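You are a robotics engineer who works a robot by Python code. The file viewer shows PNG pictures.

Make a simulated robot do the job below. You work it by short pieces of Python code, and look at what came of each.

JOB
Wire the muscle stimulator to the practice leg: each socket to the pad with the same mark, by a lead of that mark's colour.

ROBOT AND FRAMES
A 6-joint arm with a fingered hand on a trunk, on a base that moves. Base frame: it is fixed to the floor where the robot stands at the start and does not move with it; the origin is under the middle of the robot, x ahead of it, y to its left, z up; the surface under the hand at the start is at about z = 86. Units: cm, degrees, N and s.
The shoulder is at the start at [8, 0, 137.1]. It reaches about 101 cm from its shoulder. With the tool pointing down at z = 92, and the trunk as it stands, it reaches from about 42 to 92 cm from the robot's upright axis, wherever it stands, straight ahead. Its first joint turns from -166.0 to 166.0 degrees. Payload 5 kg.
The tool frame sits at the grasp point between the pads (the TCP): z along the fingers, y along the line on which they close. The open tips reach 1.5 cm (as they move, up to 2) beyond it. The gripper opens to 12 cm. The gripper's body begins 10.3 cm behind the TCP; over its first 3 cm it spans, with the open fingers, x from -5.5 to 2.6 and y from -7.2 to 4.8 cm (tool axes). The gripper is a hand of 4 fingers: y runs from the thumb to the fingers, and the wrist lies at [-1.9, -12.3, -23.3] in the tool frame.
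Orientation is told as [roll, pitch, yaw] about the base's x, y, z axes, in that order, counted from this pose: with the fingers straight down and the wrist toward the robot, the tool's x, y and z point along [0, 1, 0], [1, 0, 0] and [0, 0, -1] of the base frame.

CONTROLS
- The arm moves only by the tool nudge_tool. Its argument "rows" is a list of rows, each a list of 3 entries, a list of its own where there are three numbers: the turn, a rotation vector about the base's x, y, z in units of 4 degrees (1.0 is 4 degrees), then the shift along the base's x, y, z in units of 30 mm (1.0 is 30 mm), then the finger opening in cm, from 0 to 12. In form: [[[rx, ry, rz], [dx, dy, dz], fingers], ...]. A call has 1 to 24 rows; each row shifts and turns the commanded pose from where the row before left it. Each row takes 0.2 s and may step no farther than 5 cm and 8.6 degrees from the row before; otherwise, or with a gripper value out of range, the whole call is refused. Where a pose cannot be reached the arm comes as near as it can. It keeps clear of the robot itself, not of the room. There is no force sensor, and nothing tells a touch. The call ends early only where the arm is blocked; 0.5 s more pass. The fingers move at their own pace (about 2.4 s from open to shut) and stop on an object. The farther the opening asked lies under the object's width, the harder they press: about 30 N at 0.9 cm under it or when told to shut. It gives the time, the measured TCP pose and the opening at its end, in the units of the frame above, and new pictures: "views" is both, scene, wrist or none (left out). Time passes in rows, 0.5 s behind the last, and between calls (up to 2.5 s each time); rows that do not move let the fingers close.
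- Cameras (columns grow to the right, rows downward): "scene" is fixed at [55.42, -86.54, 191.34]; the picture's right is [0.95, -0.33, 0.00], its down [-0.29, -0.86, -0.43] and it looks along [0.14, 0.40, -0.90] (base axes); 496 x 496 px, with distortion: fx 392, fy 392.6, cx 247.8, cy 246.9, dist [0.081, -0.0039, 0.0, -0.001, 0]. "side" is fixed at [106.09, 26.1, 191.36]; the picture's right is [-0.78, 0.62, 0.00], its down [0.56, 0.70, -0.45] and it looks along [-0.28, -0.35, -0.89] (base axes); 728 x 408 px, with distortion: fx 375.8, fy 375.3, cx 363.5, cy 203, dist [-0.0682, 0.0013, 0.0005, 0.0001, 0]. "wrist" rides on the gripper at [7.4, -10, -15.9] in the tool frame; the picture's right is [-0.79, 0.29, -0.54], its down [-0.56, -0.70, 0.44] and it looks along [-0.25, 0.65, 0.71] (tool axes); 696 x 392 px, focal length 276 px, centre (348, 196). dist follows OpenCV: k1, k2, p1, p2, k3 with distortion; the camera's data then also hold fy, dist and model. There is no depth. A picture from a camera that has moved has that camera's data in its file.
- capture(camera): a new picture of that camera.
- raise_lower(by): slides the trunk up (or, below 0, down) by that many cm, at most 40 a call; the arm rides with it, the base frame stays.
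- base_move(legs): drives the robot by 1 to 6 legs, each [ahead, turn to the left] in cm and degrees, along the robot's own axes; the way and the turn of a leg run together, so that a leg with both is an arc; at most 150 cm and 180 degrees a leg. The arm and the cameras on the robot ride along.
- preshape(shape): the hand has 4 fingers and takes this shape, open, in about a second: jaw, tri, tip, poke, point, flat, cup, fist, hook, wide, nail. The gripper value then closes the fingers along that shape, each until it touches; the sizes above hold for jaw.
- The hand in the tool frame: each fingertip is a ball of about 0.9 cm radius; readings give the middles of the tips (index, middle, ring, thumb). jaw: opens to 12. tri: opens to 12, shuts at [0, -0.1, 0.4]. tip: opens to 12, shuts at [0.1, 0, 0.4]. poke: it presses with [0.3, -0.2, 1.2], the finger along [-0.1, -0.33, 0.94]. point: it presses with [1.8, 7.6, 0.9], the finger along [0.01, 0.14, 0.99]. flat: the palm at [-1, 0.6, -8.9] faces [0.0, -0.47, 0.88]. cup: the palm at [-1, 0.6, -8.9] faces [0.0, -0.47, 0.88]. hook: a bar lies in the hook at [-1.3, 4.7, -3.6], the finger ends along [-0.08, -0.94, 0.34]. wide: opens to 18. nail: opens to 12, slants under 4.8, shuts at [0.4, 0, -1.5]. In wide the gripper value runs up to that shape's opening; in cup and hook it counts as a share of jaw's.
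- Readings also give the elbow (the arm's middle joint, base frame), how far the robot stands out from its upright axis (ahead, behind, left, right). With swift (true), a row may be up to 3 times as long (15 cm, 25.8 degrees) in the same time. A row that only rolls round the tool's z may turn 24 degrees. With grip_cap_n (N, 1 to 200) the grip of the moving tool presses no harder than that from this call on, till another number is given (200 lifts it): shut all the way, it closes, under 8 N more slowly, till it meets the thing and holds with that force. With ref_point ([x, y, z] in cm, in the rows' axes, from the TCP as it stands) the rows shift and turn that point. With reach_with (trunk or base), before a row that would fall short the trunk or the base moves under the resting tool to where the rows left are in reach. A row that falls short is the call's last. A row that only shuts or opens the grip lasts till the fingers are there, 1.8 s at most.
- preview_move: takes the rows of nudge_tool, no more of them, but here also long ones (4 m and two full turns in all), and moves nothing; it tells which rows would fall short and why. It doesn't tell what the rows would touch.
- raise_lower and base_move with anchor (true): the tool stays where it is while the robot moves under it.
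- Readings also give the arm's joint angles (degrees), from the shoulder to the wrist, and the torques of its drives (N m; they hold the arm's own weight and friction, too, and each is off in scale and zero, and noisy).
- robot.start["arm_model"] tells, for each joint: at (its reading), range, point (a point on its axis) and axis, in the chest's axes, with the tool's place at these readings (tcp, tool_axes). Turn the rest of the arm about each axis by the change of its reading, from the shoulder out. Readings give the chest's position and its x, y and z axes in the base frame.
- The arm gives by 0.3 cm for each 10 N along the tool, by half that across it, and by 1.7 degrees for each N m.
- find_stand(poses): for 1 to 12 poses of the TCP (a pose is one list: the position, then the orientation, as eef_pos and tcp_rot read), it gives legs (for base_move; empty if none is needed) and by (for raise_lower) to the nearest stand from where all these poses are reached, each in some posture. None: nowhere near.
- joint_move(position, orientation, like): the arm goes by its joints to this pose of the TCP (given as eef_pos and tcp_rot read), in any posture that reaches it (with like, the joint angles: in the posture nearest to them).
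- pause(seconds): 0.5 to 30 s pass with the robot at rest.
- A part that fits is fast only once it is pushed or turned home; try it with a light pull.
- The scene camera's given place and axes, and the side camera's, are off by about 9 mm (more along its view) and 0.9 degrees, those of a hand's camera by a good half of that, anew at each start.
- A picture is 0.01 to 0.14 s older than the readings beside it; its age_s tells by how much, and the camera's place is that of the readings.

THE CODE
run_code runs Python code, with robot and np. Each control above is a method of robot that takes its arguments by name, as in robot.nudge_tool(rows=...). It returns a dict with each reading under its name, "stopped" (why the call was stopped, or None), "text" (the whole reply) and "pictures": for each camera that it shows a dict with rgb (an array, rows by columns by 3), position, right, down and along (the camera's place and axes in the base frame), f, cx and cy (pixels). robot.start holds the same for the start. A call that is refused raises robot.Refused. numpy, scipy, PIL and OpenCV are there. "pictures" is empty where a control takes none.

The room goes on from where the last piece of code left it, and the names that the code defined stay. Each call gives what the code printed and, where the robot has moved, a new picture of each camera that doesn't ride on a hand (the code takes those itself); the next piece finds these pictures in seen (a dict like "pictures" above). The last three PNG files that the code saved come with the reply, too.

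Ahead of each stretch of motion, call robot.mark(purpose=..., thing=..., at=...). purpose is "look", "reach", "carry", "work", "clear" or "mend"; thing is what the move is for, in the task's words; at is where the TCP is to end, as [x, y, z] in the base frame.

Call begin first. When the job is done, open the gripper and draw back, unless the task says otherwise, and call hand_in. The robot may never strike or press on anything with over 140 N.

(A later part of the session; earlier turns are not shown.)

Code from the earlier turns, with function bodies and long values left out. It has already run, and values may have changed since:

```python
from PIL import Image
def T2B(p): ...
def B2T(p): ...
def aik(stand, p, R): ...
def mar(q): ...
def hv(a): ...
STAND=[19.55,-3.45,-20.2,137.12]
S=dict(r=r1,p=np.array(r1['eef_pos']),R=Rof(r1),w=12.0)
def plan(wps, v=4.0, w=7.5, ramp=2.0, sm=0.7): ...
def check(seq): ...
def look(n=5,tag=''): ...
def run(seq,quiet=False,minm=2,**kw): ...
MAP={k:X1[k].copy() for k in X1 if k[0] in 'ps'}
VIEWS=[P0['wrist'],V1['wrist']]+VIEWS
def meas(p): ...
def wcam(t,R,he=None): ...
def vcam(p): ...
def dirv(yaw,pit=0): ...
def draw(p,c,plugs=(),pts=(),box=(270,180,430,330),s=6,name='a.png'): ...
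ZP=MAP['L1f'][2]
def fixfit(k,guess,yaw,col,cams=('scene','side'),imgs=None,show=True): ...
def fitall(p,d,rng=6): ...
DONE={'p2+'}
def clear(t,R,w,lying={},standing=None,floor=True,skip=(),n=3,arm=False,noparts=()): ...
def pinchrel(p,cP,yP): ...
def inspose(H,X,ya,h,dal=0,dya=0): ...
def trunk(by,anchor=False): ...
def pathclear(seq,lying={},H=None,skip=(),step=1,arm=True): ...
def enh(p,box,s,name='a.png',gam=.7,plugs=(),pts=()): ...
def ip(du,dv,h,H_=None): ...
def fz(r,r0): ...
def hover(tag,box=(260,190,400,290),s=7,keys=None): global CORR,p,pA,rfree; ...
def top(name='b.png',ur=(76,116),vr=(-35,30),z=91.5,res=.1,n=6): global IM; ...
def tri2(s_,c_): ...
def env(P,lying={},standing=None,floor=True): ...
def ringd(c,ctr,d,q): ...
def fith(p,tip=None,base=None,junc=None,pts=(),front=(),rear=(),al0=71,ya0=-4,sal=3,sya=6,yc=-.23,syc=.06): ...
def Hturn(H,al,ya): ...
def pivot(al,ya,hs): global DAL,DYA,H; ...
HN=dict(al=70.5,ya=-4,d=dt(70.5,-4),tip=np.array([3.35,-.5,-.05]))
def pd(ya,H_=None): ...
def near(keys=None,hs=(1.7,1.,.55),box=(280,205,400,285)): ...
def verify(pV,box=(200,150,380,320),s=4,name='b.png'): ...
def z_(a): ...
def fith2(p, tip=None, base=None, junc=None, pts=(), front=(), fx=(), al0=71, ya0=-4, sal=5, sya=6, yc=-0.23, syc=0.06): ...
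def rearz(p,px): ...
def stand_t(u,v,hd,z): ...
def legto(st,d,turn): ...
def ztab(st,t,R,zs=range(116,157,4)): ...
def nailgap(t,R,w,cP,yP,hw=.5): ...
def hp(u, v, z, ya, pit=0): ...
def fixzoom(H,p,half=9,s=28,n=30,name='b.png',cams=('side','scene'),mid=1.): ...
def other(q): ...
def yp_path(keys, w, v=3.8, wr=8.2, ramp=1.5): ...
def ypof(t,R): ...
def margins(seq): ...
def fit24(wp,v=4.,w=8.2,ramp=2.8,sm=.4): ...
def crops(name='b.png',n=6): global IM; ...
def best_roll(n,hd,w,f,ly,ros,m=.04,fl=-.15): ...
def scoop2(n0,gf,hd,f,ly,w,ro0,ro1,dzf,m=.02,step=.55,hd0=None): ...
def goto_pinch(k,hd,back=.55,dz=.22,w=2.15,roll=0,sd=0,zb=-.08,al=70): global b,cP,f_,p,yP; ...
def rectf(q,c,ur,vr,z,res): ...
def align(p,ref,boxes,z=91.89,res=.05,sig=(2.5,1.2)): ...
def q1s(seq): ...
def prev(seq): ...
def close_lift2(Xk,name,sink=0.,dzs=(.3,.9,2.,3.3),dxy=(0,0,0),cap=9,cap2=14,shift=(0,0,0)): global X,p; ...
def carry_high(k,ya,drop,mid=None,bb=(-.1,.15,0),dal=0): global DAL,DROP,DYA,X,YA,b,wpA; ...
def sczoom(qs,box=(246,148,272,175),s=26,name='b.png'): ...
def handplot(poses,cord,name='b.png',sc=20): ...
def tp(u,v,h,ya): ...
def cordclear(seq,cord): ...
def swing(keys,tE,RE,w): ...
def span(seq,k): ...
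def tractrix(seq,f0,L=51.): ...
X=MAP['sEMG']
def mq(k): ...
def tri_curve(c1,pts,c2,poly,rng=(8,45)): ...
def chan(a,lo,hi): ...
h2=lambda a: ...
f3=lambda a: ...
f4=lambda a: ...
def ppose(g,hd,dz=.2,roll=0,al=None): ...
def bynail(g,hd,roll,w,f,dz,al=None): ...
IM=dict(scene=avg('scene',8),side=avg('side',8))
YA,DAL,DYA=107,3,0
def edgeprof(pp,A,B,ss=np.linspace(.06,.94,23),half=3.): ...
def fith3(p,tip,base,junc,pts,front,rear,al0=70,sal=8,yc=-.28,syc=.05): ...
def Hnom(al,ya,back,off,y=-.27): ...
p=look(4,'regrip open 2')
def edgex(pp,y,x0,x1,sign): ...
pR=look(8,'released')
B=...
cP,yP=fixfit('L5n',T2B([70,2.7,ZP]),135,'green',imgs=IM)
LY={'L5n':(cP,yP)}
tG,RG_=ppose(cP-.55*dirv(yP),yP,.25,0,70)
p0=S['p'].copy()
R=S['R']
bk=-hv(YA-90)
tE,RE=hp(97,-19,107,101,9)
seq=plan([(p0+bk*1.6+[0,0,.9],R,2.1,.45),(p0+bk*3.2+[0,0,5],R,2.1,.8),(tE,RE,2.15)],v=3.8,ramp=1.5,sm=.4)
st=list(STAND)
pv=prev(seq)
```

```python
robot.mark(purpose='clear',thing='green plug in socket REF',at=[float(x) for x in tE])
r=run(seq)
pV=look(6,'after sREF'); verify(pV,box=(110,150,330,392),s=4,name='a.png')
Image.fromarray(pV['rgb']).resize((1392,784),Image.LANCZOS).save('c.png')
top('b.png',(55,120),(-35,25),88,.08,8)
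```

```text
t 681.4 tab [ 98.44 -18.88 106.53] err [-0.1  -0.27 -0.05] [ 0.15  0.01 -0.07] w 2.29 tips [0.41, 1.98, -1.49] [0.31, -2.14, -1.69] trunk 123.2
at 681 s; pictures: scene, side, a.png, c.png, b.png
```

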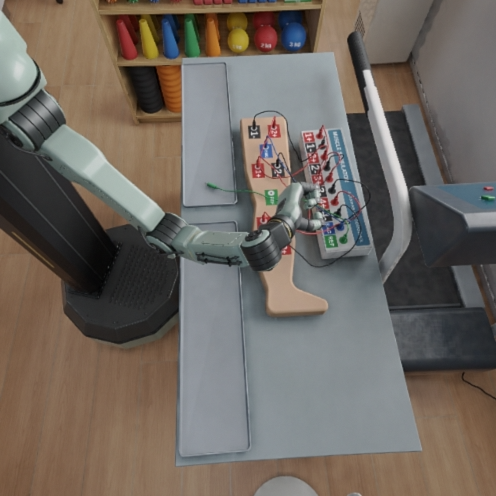

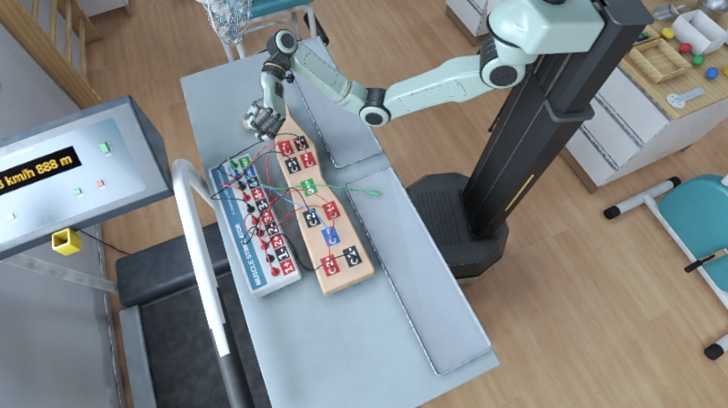

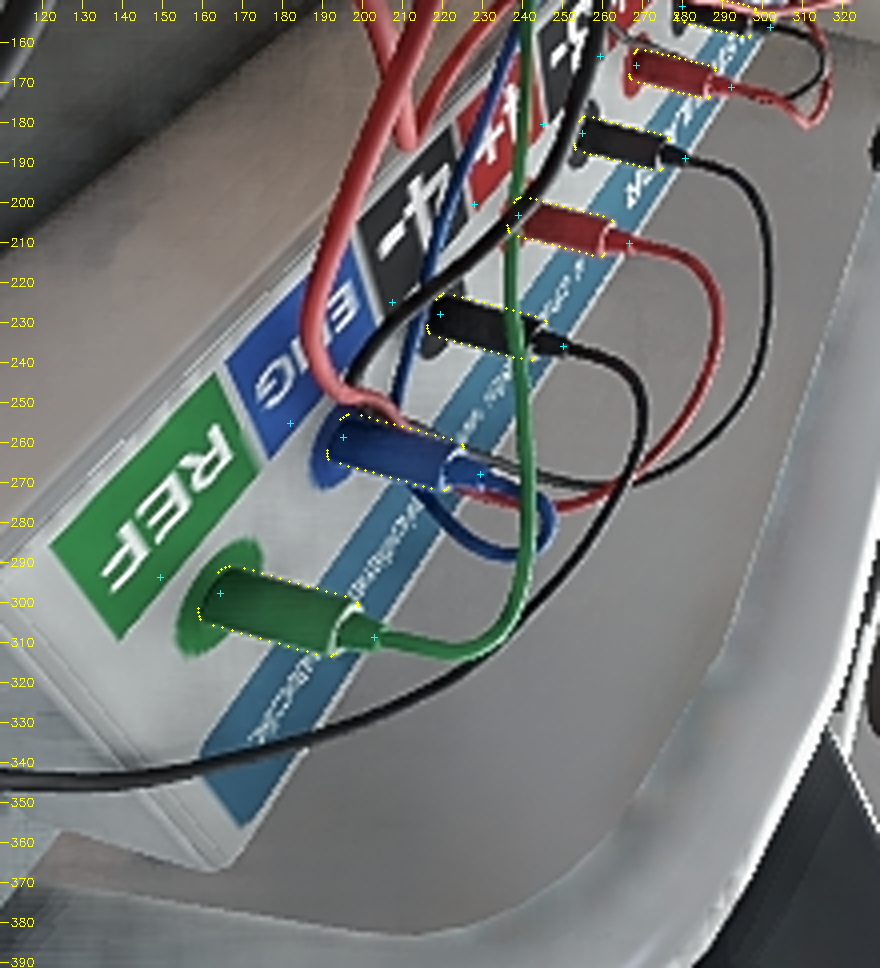

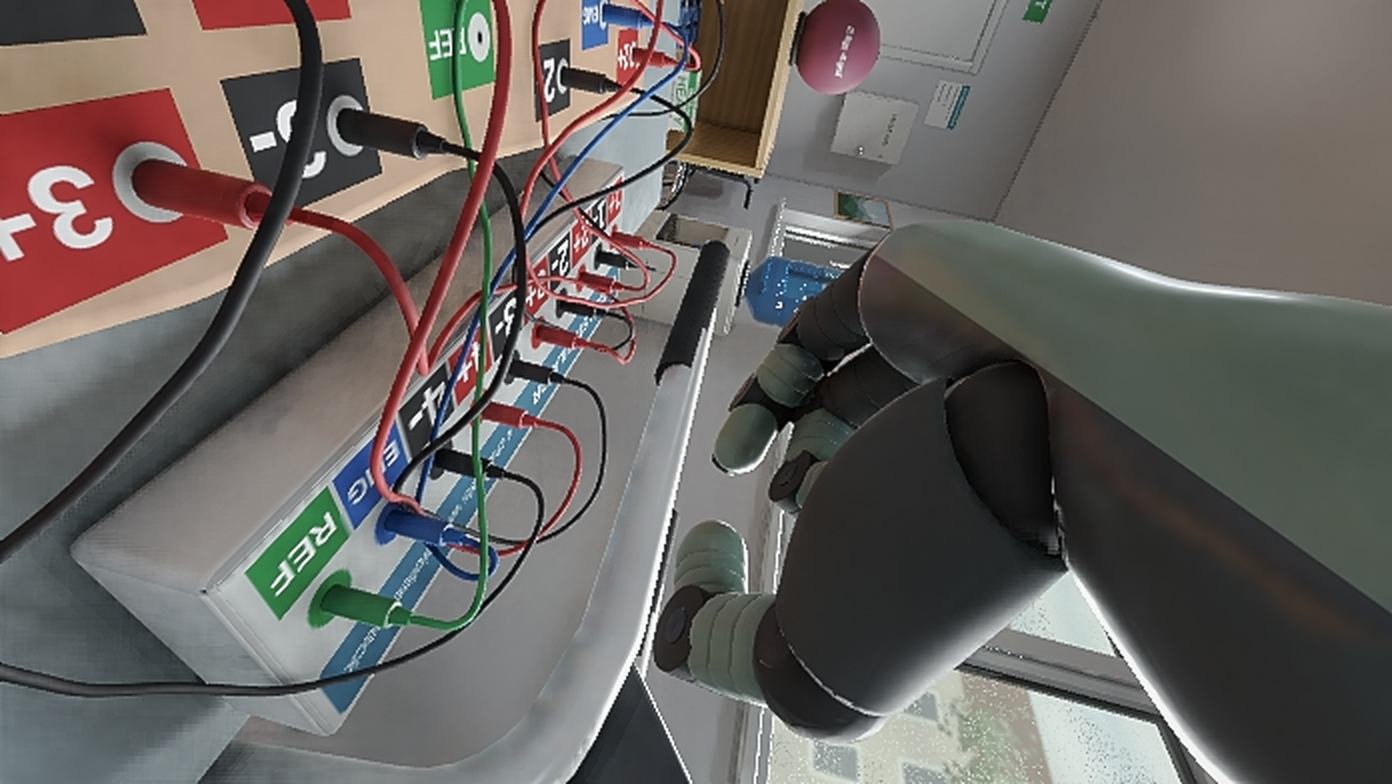

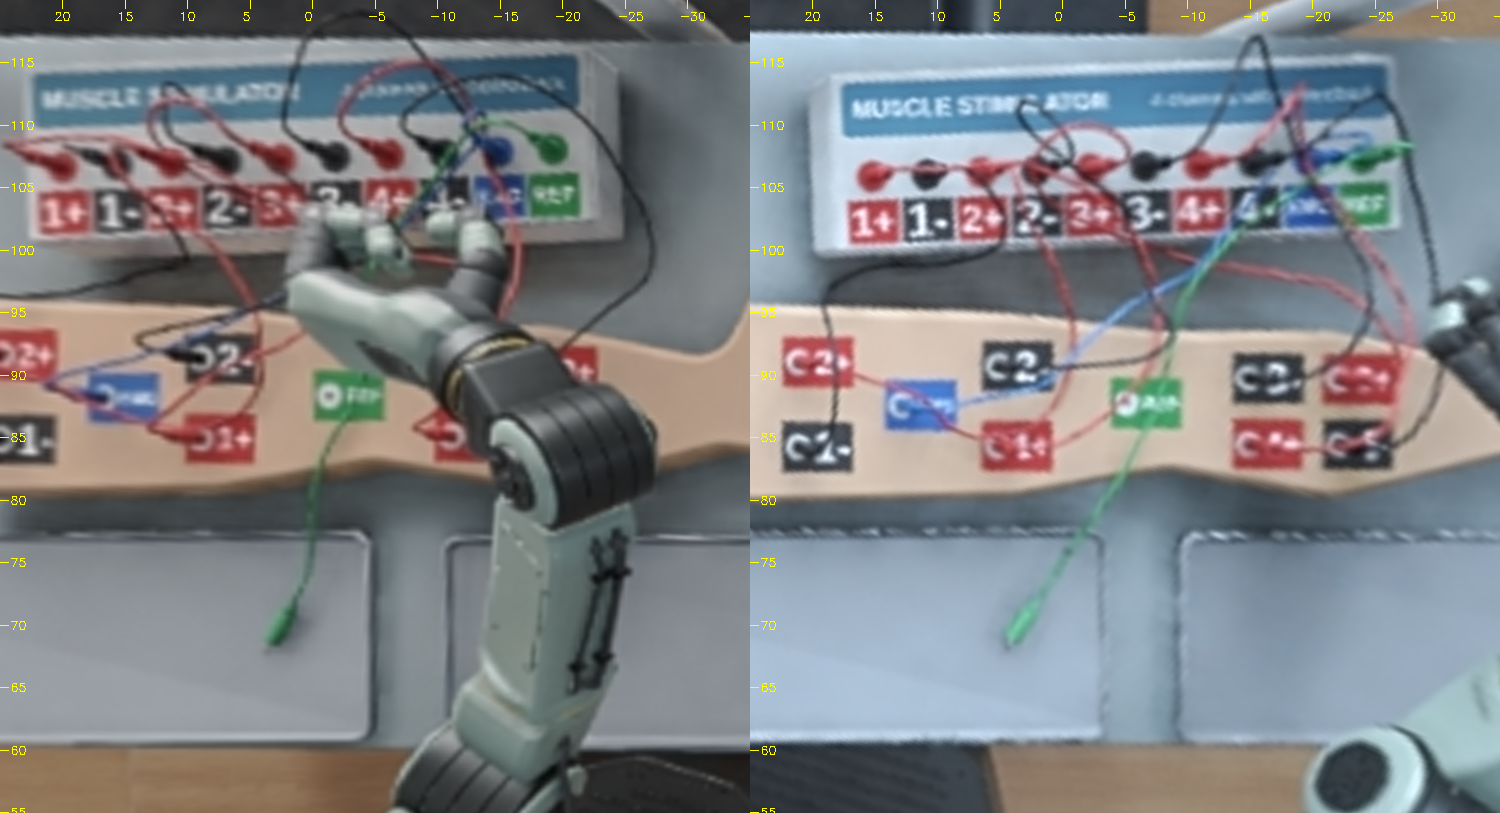

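```python
cP,yP=fixfit('L5n',T2B([70,3,ZP]),146,'green',imgs=IM); LY={'L5n':(cP,yP)}
tG,RG_=ppose(cP-.55*dirv(yP),yP,.25,0,70)
st0=STAND[3]; STAND[3]=150.
keys=[(88,-11,107,90,22),(79,-3,102,74,48),(72.5,1.5,95,63,78)]
seq,kw=swing(keys,tG+[0,0,3.2],RG_,2.15)
print(check(seq),q1s(seq),[round(mar(aik(STAND,a,R_))) for a,R_,_ in seq],pathclear(seq,LY),kw)
arcs=[T2B(x) for x in [(84.8,-12.8,96),(85,-14,99),(90,-16,99),(98,-17,98)]]
print(cordclear(seq,arcs),cordclear(seq,[T2B(x) for x in [(84.8,-19.8,96),(85,-21,99),(90,-24,98),(97,-28,92)]]),cordclear(seq,[T2B(x) for x in [(84.7,6.6,96),(85,5,99),(88,0,98),(95,-2,95)]]))
STAND[3]=st0
```

```text
L5n scene [69.83  3.24] 148.7 0.42
L5n side [69.9   3.05] 144.1 0.55
rows 15 max deg, cm [8.2 4. ]
(15, 'margin', np.float64(14.8), 'min|q6|', 89, 'maxstep', 11) [31, 27, 22, 16, 12, 8, 6, 4, 3, 3, 3, 3, 3, 4, 4] [24, 26, 26, 26, 25, 24, 23, 22, 20, 18, 16, 15, 15, 15, 15] ((2.4, 'L5n', 'idx1'), 14) {}
(6.6, 'th1', 5) (9.1, 'th1', 3) (6.0, 'palm', 12)
at 681 s; pictures: none, as the robot has not moved
```

```python
robot.mark(purpose='reach',thing='green lead, plug for pad REF',at=[float(x) for x in tG])
r=trunk(150-STAND[3],anchor=True)
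seq,kw=swing(keys,tG+[0,0,3.2],RG_,2.15); pv=prev(seq); print(check(seq),pv[:30])
if pv.startswith('every') and not r['stopped']:
    r=run(seq,**kw)
    p=look(6,'over L5n'); f_=fitall(p,LY); pinchrel(p,*f_['L5n'])
    draw(p,vcam(p),[(c_,dirv(y)) for c_,y in f_.values()],[],(280,200,410,330),8)
```

```text
t 685.8 trunk 149.73 tab [ 98.45 -18.92 106.44] err [-0.09 -0.32 -0.14] w 2.29 None
rows 15 max deg, cm [8.2 4. ]
(15, 'margin', np.float64(14.5), 'min|q6|', 89, 'maxstep', 11) every row is in reach
fingerti
t 689.2 tab [70.11  2.76 88.89] err [-0.09 -0.25 -0.23] [-0.17 -0.25 -0.02] w 2.29 tips [0.41, 1.98, -1.49] [0.31, -2.14, -1.69] trunk 149.72
Traceback (most recent call last):
  File "code439", line 6, in <module>
    p=look(6,'over L5n'); f_=fitall(p,LY); pinchrel(p,*f_['L5n'])
                             ~~~~~~^^^^^^
  File "code41", line 5, in fitall
    f=fitlying(p,c,np.r_[g[:2],ZP],y,COL[k[:2]],False,rng); out[k]=(f['c'],f['yaw']); print(k,B2T(f['c'])[:2],round(f['yaw'],1),f['n'],round(f['rms'],2))
  File "code15", line 46, in fitlying
    if rng: ctr=onz(c,proj(c,ctr)+coarse(F,c,ctr,dirv(yaw),rng),z)[0]
                ~~~^^^^^^^^^^^^^^^^^^^^^^^^^^^^^^^^^^^^^^^^^^^^^^^
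  File "code3", line 21, in onz
    d=ray(c,uv); return c['t']+d*((z-c['t'][2])/d[:,2])[:,None]
TypeError: 'numpy.ndarray' object is not callable
at 689 s; pictures: scene, side
```

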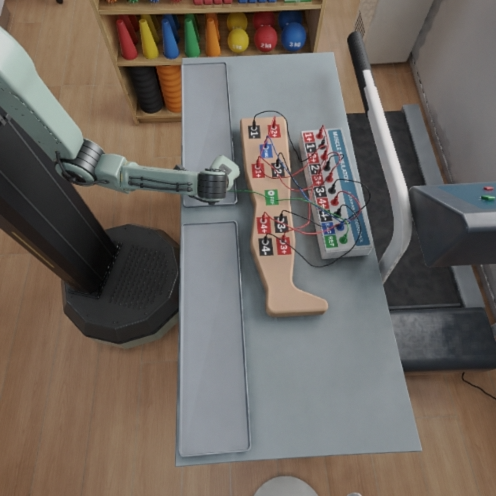

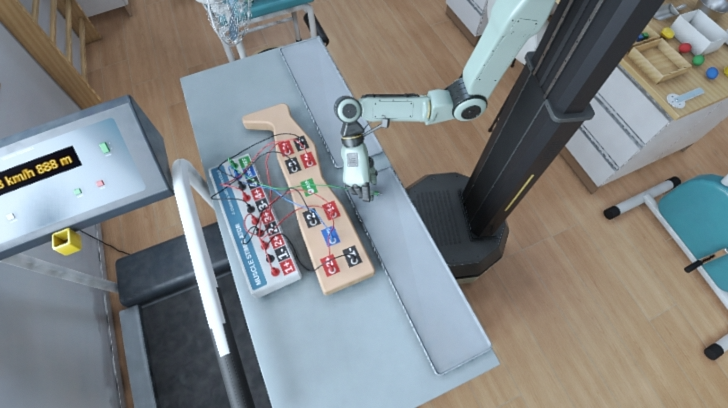

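```python
import linecache
src=''.join(linecache.getlines('code3')); 
import ast
for nd in ast.parse(src).body:
    if isinstance(nd,ast.FunctionDef) and nd.name=='ray':
        s_=ast.get_source_segment(src,nd); print(s_); exec(s_,globals())
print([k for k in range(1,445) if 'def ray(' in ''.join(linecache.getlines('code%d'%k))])
f_=fitall(p,LY); pinchrel(p,*f_['L5n'])
draw(p,vcam(p),[(c_,dirv(y)) for c_,y in f_.values()],[],(280,200,410,330),8)
```

```text
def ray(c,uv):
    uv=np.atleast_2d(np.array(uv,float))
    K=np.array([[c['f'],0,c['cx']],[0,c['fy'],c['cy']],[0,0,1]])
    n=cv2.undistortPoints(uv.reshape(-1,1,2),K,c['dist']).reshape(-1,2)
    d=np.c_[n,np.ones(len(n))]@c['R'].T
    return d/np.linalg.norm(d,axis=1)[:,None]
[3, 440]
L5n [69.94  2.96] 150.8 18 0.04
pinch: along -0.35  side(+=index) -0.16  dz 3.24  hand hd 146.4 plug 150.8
at 689 s; pictures: a.png
```

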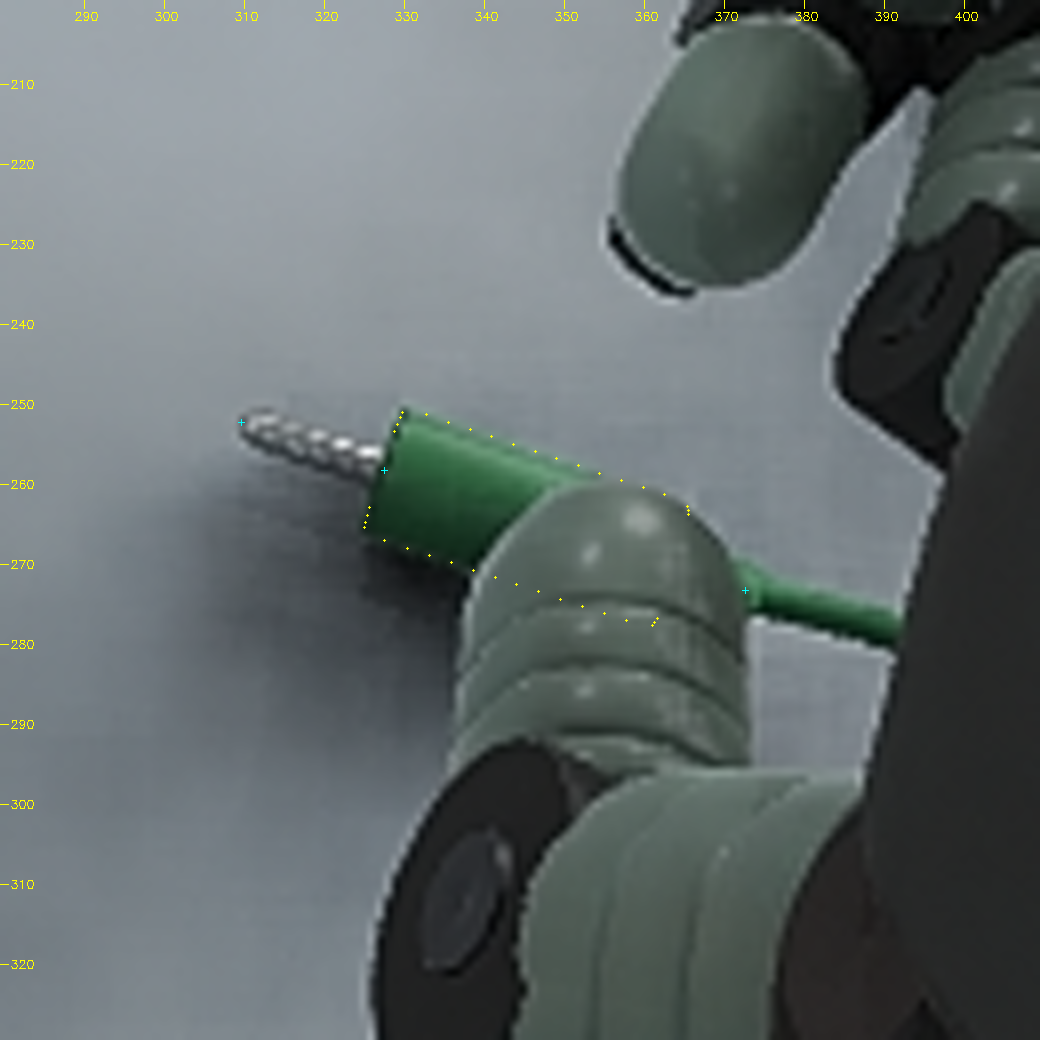

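```python
goto_pinch('L5n',150.5,back=.62,dz=.24,w=2.15,zb=-.1,al=70)
```

```text
[-0.15 -0.19 -0.21] [(-0.24, 'table', 'idx1'), (0.38, 'rimL', 'ring'), (0.4, 'L5n', 'th1'), (2.42, 'leg', 'palm')] [np.float64(0.71), np.float64(0.57)] [ -2.   6.  87.  41. -99. -65.]
t 690.3 tab [70.42  2.74 85.75] err [-0.06 -0.26 -0.26] [ 0.16 -0.26 -0.13] w 2.31 tips [0.41, 1.98, -1.49] [0.31, -2.14, -1.69] trunk 149.72
[[71.5   4.39 87.3 ]
 [69.61  0.73 87.43]]
L5n [69.88  2.83] 149.8 20 0.05
pinch: along -0.68  side(+=index) 0.08  dz 0.19  hand hd 150.4 plug 149.8
at 690 s; pictures: scene, side, a.png
```

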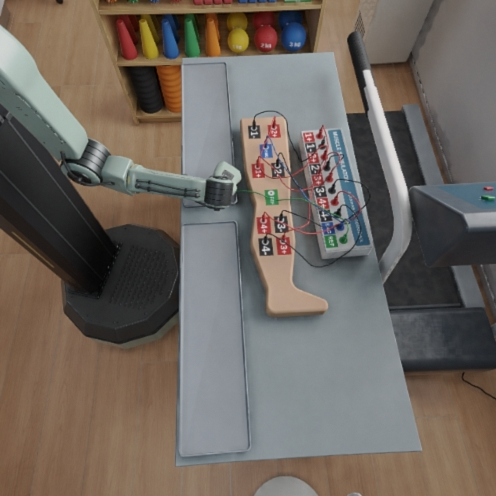

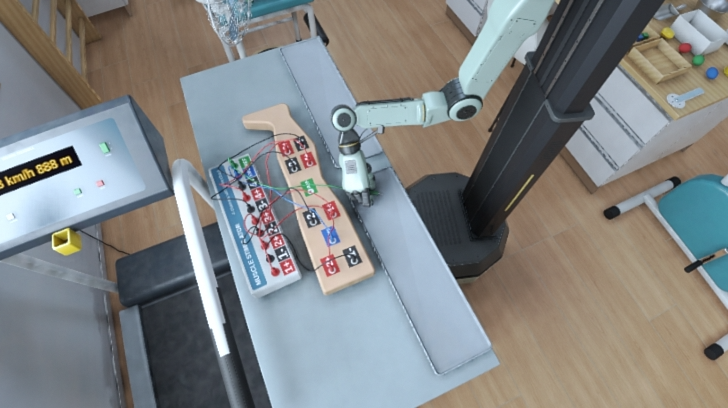

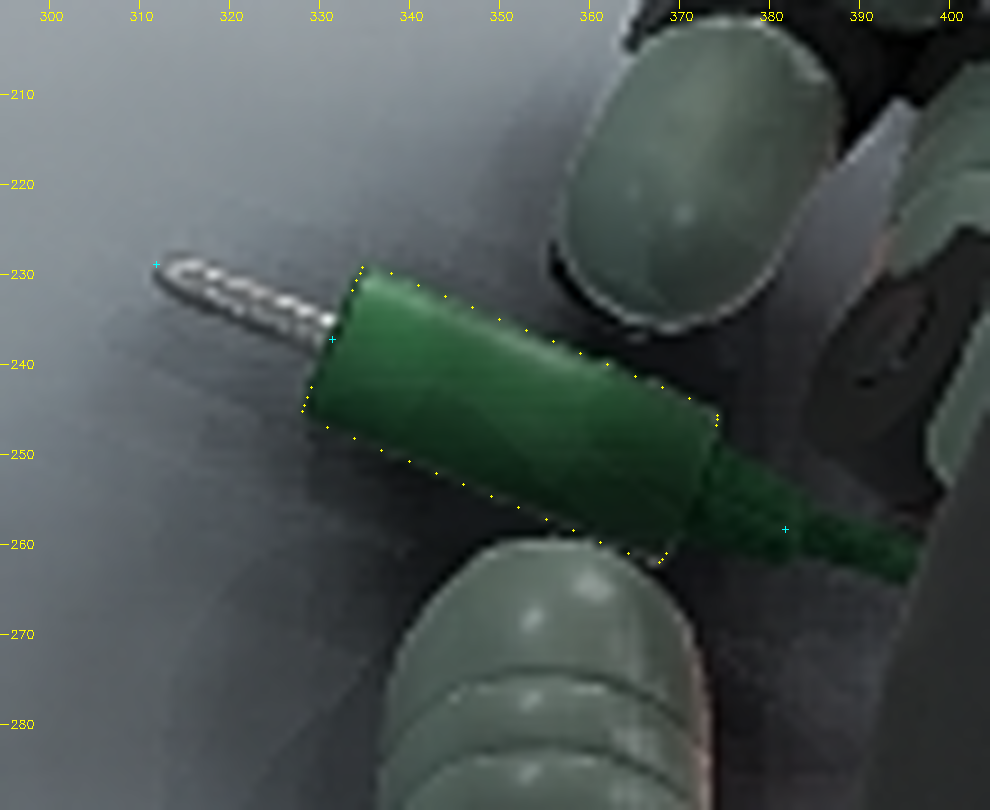

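```python
close_lift2('pREF','green lead, plug for pad REF',sink=0.,dxy=(.6,-.35,0))
```

```text
t 692.2 tab [70.44  2.74 85.76] err [-0.04 -0.26 -0.25] [ 0.21 -0.18 -0.13] w 0.58 tips [0.58, 1.01, -1.51] [0.26, -1.5, -1.73] trunk 149.72
[87.38 87.47]
t 693.4 tab [70.78  2.4  89.18] err [-0.3  -0.24 -0.13] [ 0.19 -0.4  -0.13] w 0.39 tips [0.56, 0.89, -1.41] [0.26, -1.5, -1.73] trunk 149.72
at 693 s; pictures: scene, side, a.png
```

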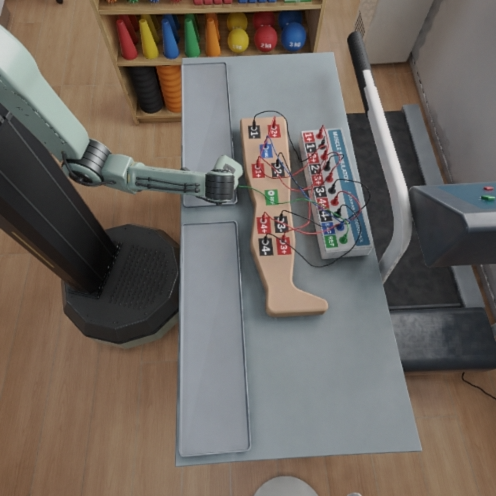

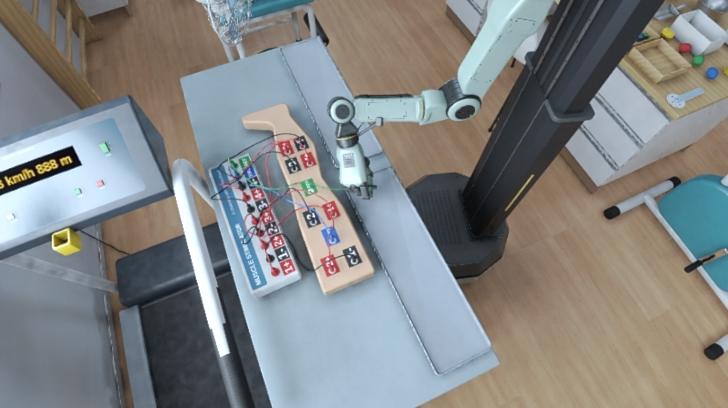

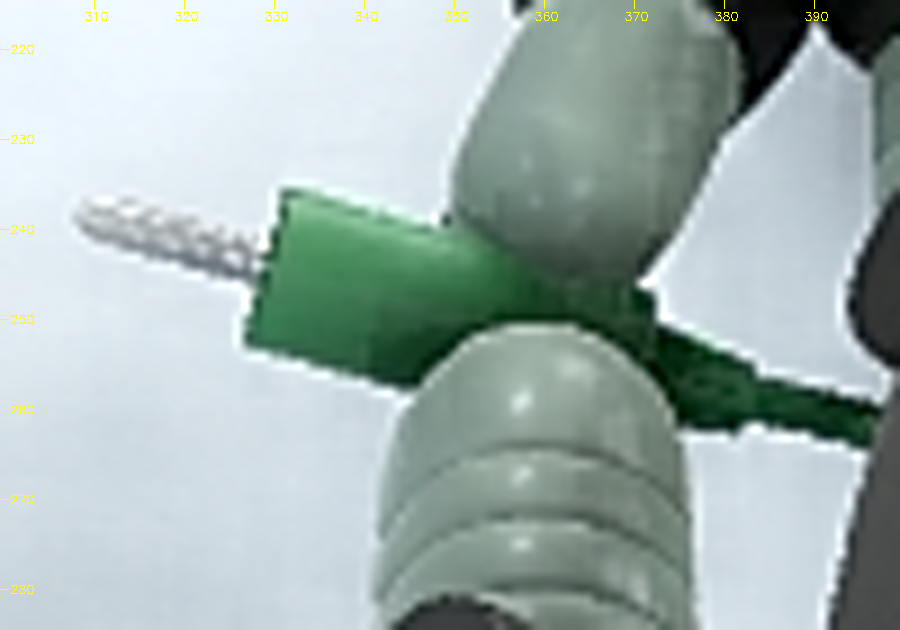

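```python
p['pose']=meas(p); LY.pop('L5n',None)
H=fith2(p,tip=(307.8,238.3),base=(328.8,243.9),junc=(383.5,259.5),pts=[(334,235.8),(341,237.8),(347,239.5),(371,246.6),(330,254),(337,256),(343,257.5)],al0=70,yc=-.28)
t0,R0=p['pose']; enh(p,(300,215,400,285),9,gam=.8,plugs=[(t0+R0@H['c'],R0@H['d'])])
b=(np.zeros(3),np.eye(3))
arcs={'4+':[(84.8,-12.8,96),(85,-14,99),(90,-16,99),(98,-17,98)],'3-':[(89.9,-12.9,96),(90.5,-13,98.5),(96,-15,98),(102,-16,96)],'1+':[(84.7,6.6,96),(85,5,99),(88,0,98),(95,-2,95)],'2-':[(90.9,6.6,96),(91,4,99),(93,-2,97),(98,-2,94)]}
for ya in (52,57,62,67,72,78):
  for dal in (0,3):
    t,R=inspose(H,X,ya,-1.5,dal,0); q=aik(STAND,t,R)
    print(ya,dal,round(mar(q)),round(q[1]),round(q[4]),clear(t,R,.3,{},n=3,arm=True),B2T(wcam(t,R)['t']),{k:cordclear([(t,R,.3)],[T2B(x) for x in v])[:2] for k,v in arcs.items()})
```

```text
in hand [ 0.89 -0.39 -1.   67.51 -5.78] sd [0.04 0.06 0.11 4.25 2.51] tip [ 3.42 -0.66  0.04] worst 3.5 back 0.67 off 0.31 tip-hole [-20.33   6.78  -0.74] dir [-0.91  0.4  -0.04] [ 0.   0.1  0.1 -0.6  0.1  0.1  0.8 -3.5 -0.9  1.  -0.6  0.1  0.1 -0.6 -0.5 -0.3]
52 0 54 -7 -10 [(1.0, 'leg', 'th1'), (1.13, 'p1+', 'palm'), (2.72, 'rimL', 'cam')] [70.04 -0.9  90.82] {'4+': (6.6, 'th1'), '3-': (8.1, 'th1'), '1+': (-0.8, 'ring'), '2-': (3.1, 'ring')}
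52 3 53 -7 -14 [(1.04, 'leg', 'th1'), (1.44, 'p1+', 'palm'), (3.42, 'rimL', 'cam')] [70.1  -1.05 91.63] {'4+': (6.4, 'th1'), '3-': (7.9, 'th1'), '1+': (-0.5, 'ring'), '2-': (2.9, 'ring')}
57 0 50 -7 -14 [(1.0, 'leg', 'th1'), (1.62, 'p1+', 'palm'), (2.02, 'rimL', 'cam')] [69.9  -2.48 90.82] {'4+': (6.3, 'th2'), '3-': (7.8, 'th1'), '1+': (-0.8, 'ring'), '2-': (3.3, 'ring')}
57 3 53 -7 -18 [(1.04, 'leg', 'th1'), (1.86, 'p1+', 'palm'), (2.89, 'rimL', 'cam')] [69.96 -2.62 91.63] {'4+': (6.2, 'th2'), '3-': (7.6, 'th1'), '1+': (-0.6, 'ring'), '2-': (3.1, 'ring')}
62 0 35 -7 -22 [(1.0, 'leg', 'th1'), (2.03, 'rimL', 'cam'), (2.21, 'p1+', 'palm')] [69.89 -4.06 90.82] {'4+': (6.1, 'th2'), '3-': (7.4, 'th1'), '1+': (-0.5, 'ring'), '2-': (3.6, 'ring')}
62 3 43 -6 -25 [(1.04, 'leg', 'th1'), (2.38, 'p1+', 'palm'), (2.95, 'rimL', 'cam')] [69.96 -4.19 91.63] {'4+': (5.9, 'th2'), '3-': (7.3, 'th1'), '1+': (-0.6, 'ring'), '2-': (3.3, 'ring')}
67 0 27 -6 -29 [(1.0, 'leg', 'th1'), (2.71, 'p1+', 'idx3'), (2.76, 'rimL', 'cam')] [70.01 -5.63 90.82] {'4+': (5.7, 'th2'), '3-': (7.1, 'th1'), '1+': (-0.2, 'ring'), '2-': (3.9, 'ring')}
67 3 34 -5 -32 [(1.04, 'leg', 'th1'), (2.93, 'p1+', 'idx3'), (3.6, 'rimL', 'cam')] [70.1  -5.76 91.63] {'4+': (5.5, 'th2'), '3-': (7.0, 'th1'), '1+': (-0.5, 'ring'), '2-': (3.6, 'ring')}
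72 0 22 -5 -37 [(1.0, 'leg', 'th1'), (2.45, 'rimR', 'cam'), (3.0, 'p1+', 'idx3')] [70.28 -7.19 90.82] {'4+': (5.3, 'th2'), '3-': (6.9, 'th1'), '1+': (0.1, 'ring'), '2-': (4.2, 'ring')}
72 3 29 -4 -39 [(1.04, 'leg', 'th1'), (3.17, 'p1+', 'idx3'), (3.22, 'rimR', 'cam')] [70.38 -7.31 91.63] {'4+': (5.1, 'th2'), '3-': (6.7, 'th1'), '1+': (-0.2, 'ring'), '2-': (3.9, 'ring')}
78 0 18 -3 -46 [(1.0, 'leg', 'th1'), (1.96, 'rimR', 'cam'), (2.79, 'table', 'cam')] [70.77 -9.02 90.82] {'4+': (4.8, 'th2'), '3-': (6.5, 'th1'), '1+': (0.4, 'ring'), '2-': (4.6, 'ring')}
78 3 24 -2 -48 [(1.04, 'leg', 'th1'), (2.87, 'rimR', 'cam'), (3.41, 'p1+', 'idx3')] [70.89 -9.13 91.63] {'4+': (4.6, 'th2'), '3-': (6.4, 'th1'), '1+': (0.1, 'ring'), '2-': (4.2, 'ring')}
at 693 s; pictures: a.png
```

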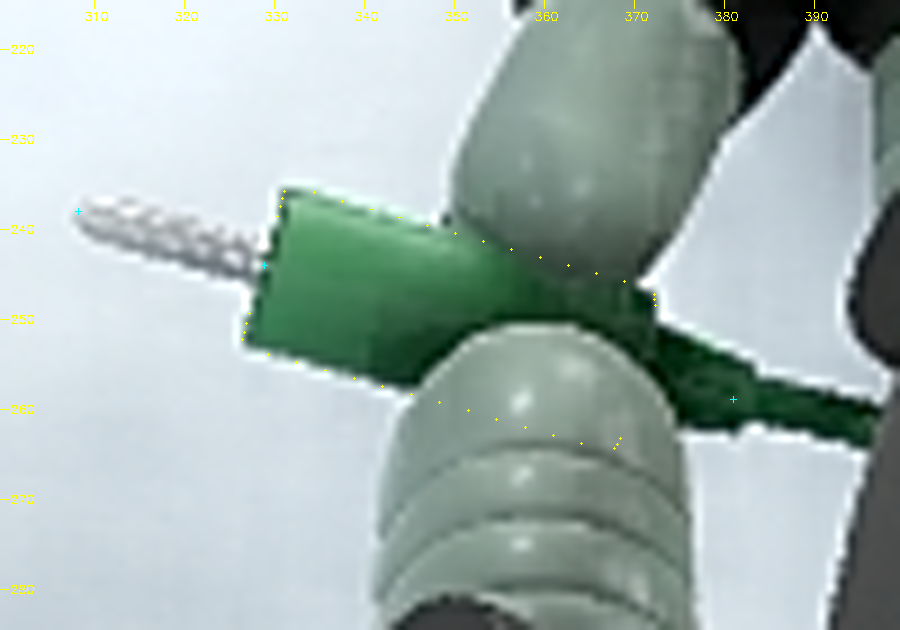

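```python
YA,DAL,DYA=74,1.5,0
keys=[(73.5,1.2,97,62,78),(80,-2.5,104.5,67,48),(87,-5,106.5,72,18),(89,-5,102.5,74,5)]
seq,kw=swing(keys,*ip(0,0,2.2)[:2],0.)
print(check(seq),q1s(seq),pathclear(seq,{}),kw,{k:cordclear(seq,[T2B(x) for x in v]) for k,v in arcs.items()})
print([np.round(ypof(t,R)).tolist() for t,R,w in seq])
pv=prev(seq); print(pv[:30])
```

```text
rows 16 max deg, cm [8.2 3.4]
(16, 'margin', np.float64(12.2), 'min|q6|', 43, 'maxstep', 13) [6, 6, 5, 5, 5, 5, 5, 4, 3, 2, 1, -1, -2, -3, -4, -4] ((3.77, 'table', 'idx1'), 0) {} {'4+': (5.0, 'th2', 13), '3-': (5.3, 'th1', 12), '1+': (-0.7, 'idx3', 15), '2-': (2.9, 'idx1', 13)}
[[71.0, 2.0, 92.0, 64.0, 90.0], [72.0, 2.0, 93.0, 63.0, 87.0], [73.0, 2.0, 96.0, 62.0, 82.0], [74.0, 1.0, 98.0, 62.0, 74.0], [76.0, -0.0, 101.0, 63.0, 66.0], [78.0, -1.0, 103.0, 65.0, 58.0], [80.0, -2.0, 104.0, 67.0, 50.0], [81.0, -3.0, 105.0, 68.0, 42.0], [83.0, -4.0, 106.0, 69.0, 34.0], [85.0, -5.0, 106.0, 71.0, 26.0], [87.0, -5.0, 106.0, 72.0, 17.0], [88.0, -5.0, 105.0, 73.0, 9.0], [89.0, -5.0, 101.0, 74.0, 5.0], [88.0, -4.0, 99.0, 74.0, 5.0], [88.0, -3.0, 97.0, 74.0, 4.0], [88.0, -3.0, 97.0, 74.0, 4.0]]
every row is in reach
fingerti
at 693 s; pictures: scene, side
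```

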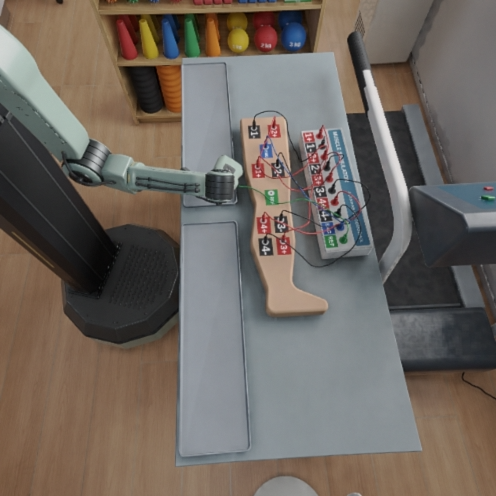

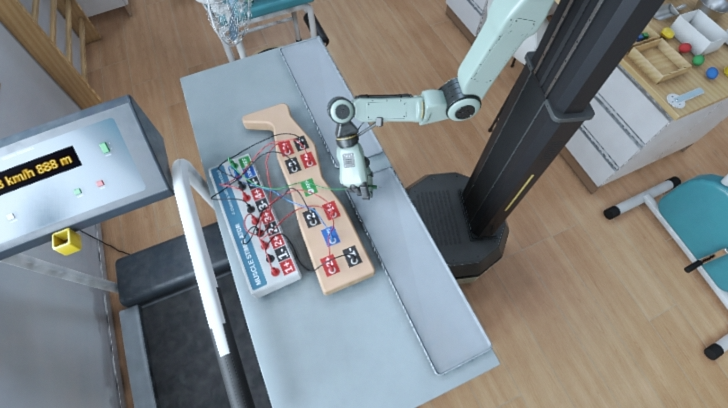

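```python
robot.mark(purpose='carry',thing='green lead, plug for pad REF',at=[float(x) for x in ip(0,0,2.2)[0]])
r=run(seq,**kw)
hover('hover pREF',box=(255,195,400,290),s=7,keys=['pREF']); fixzoom(H,p)
Image.fromarray(p['rgb']).resize((1392,784),Image.LANCZOS).save('c.png')
```

```text
t 697.5 tab [89.33 -3.7  96.48] err [-0.06 -0.28 -0.02] [-0.17  0.06  0.2 ] w 0.31 tips [0.49, 0.93, -1.4] [0.22, -1.28, -1.74] trunk 149.72
   p2- [318.53 134.55] [-0.24 -0.36] r 0.97 n 38 rms 0.028 con 79
   pEMG [342.6   50.36] [-0.17 -0.46] r 0.99 n 38 rms 0.044 con 56
   pREF [276.31 227.21] [-0.09 -0.2 ] r 0.96 n 48 rms 0.009 con 127
pnp ['pREF'] [-0.04  0.16  0.03] res 0.2
tip-hole [-0.12 -0.17  2.2 ] bias [-0.11 -0.15 -0.  ]
at 698 s; pictures: scene, side, a.png, b.png, c.png
```

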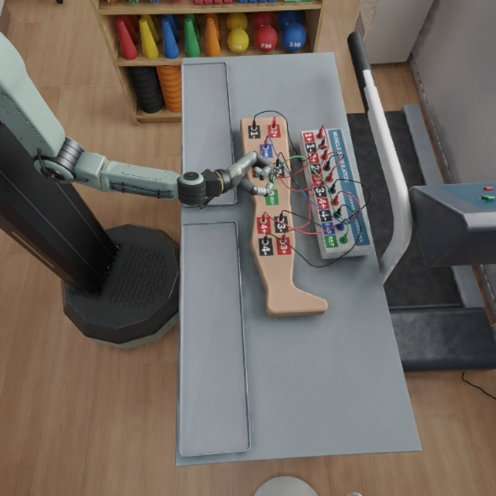

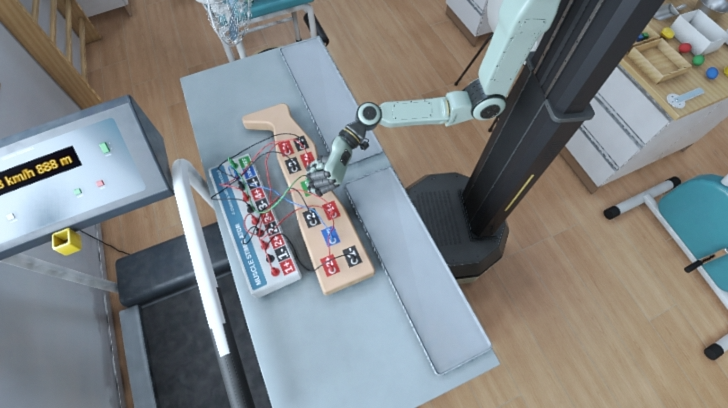

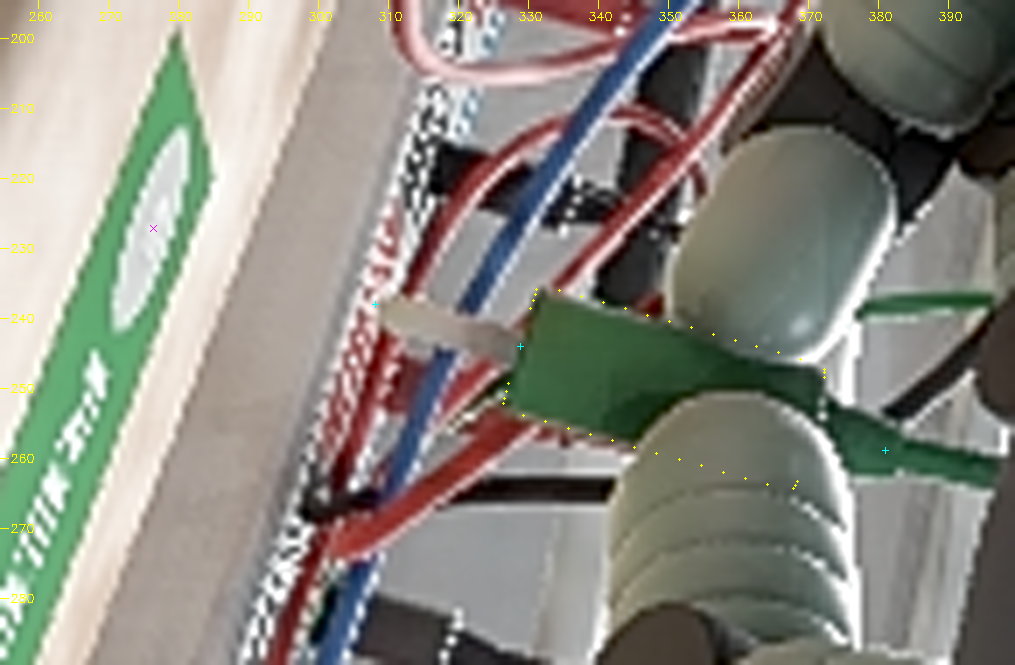

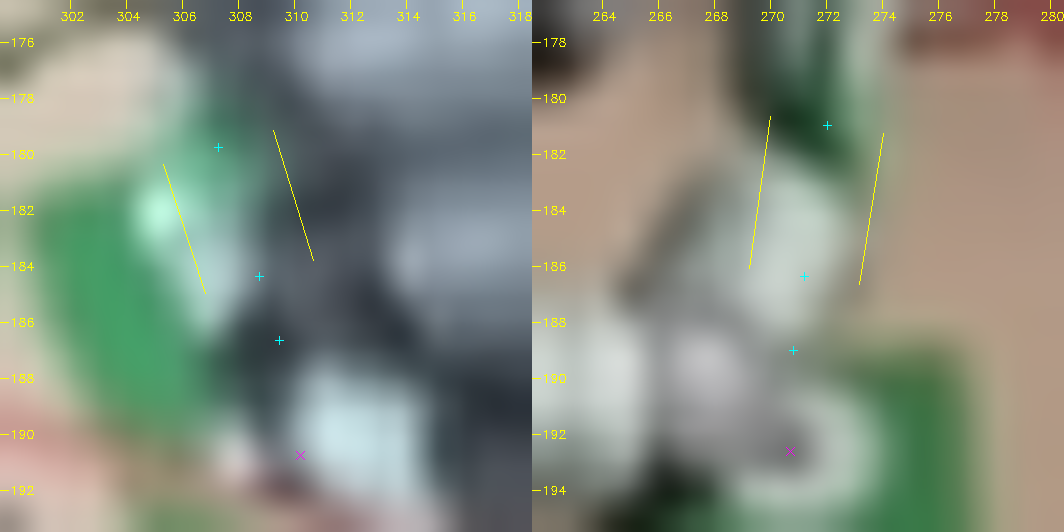

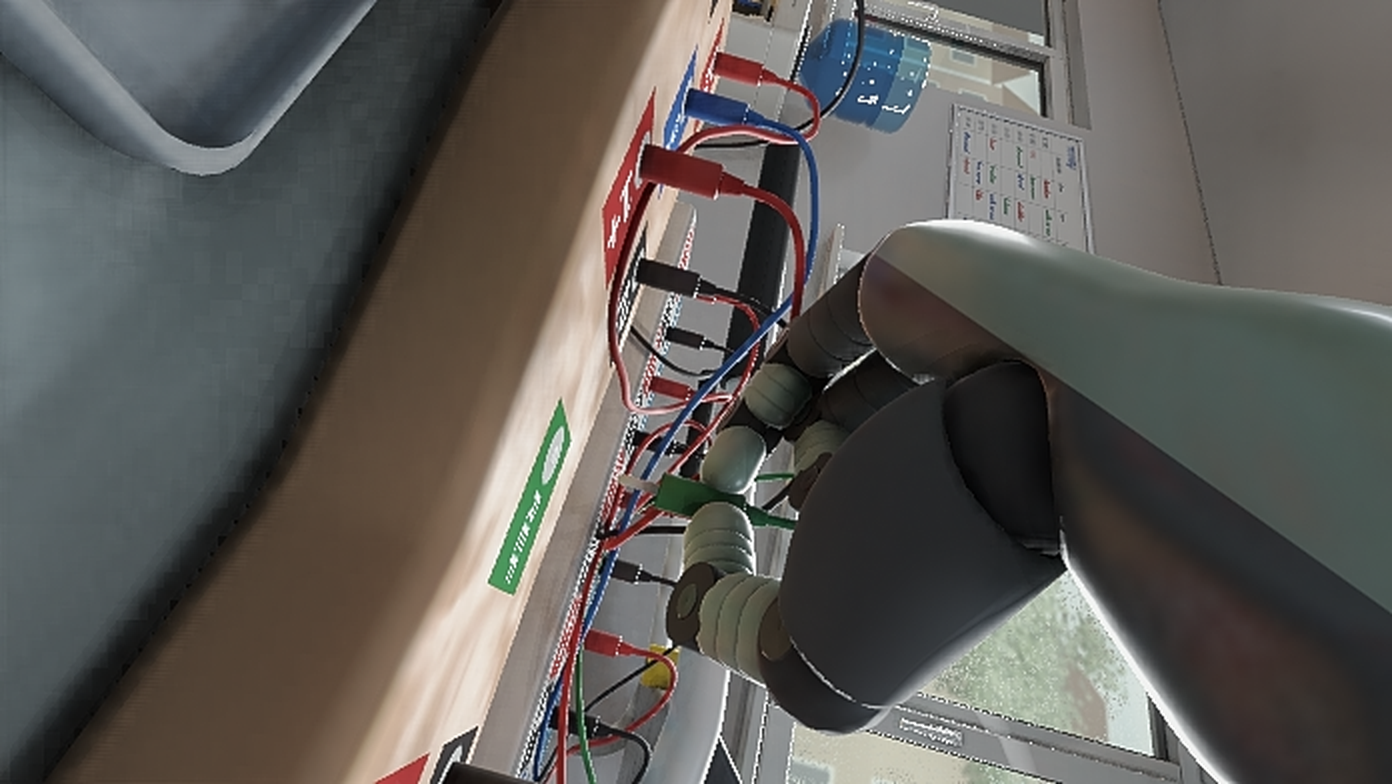

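```python
pH=look(16,'hover pREF b'); pH['pose']=p['pose']
enh(pH,(302,226,350,262),22,name='a.png',gam=.7)
enh(pH,(356,236,398,272),23,name='b.png',gam=.7)
pL=[v for v in VIEWS if v.get('tag')=='lift pREF'][-1]
enh(pL,(302,226,350,262),22,name='c.png',gam=.8)
```

```text
at 698 s; pictures: a.png, b.png, c.png
```

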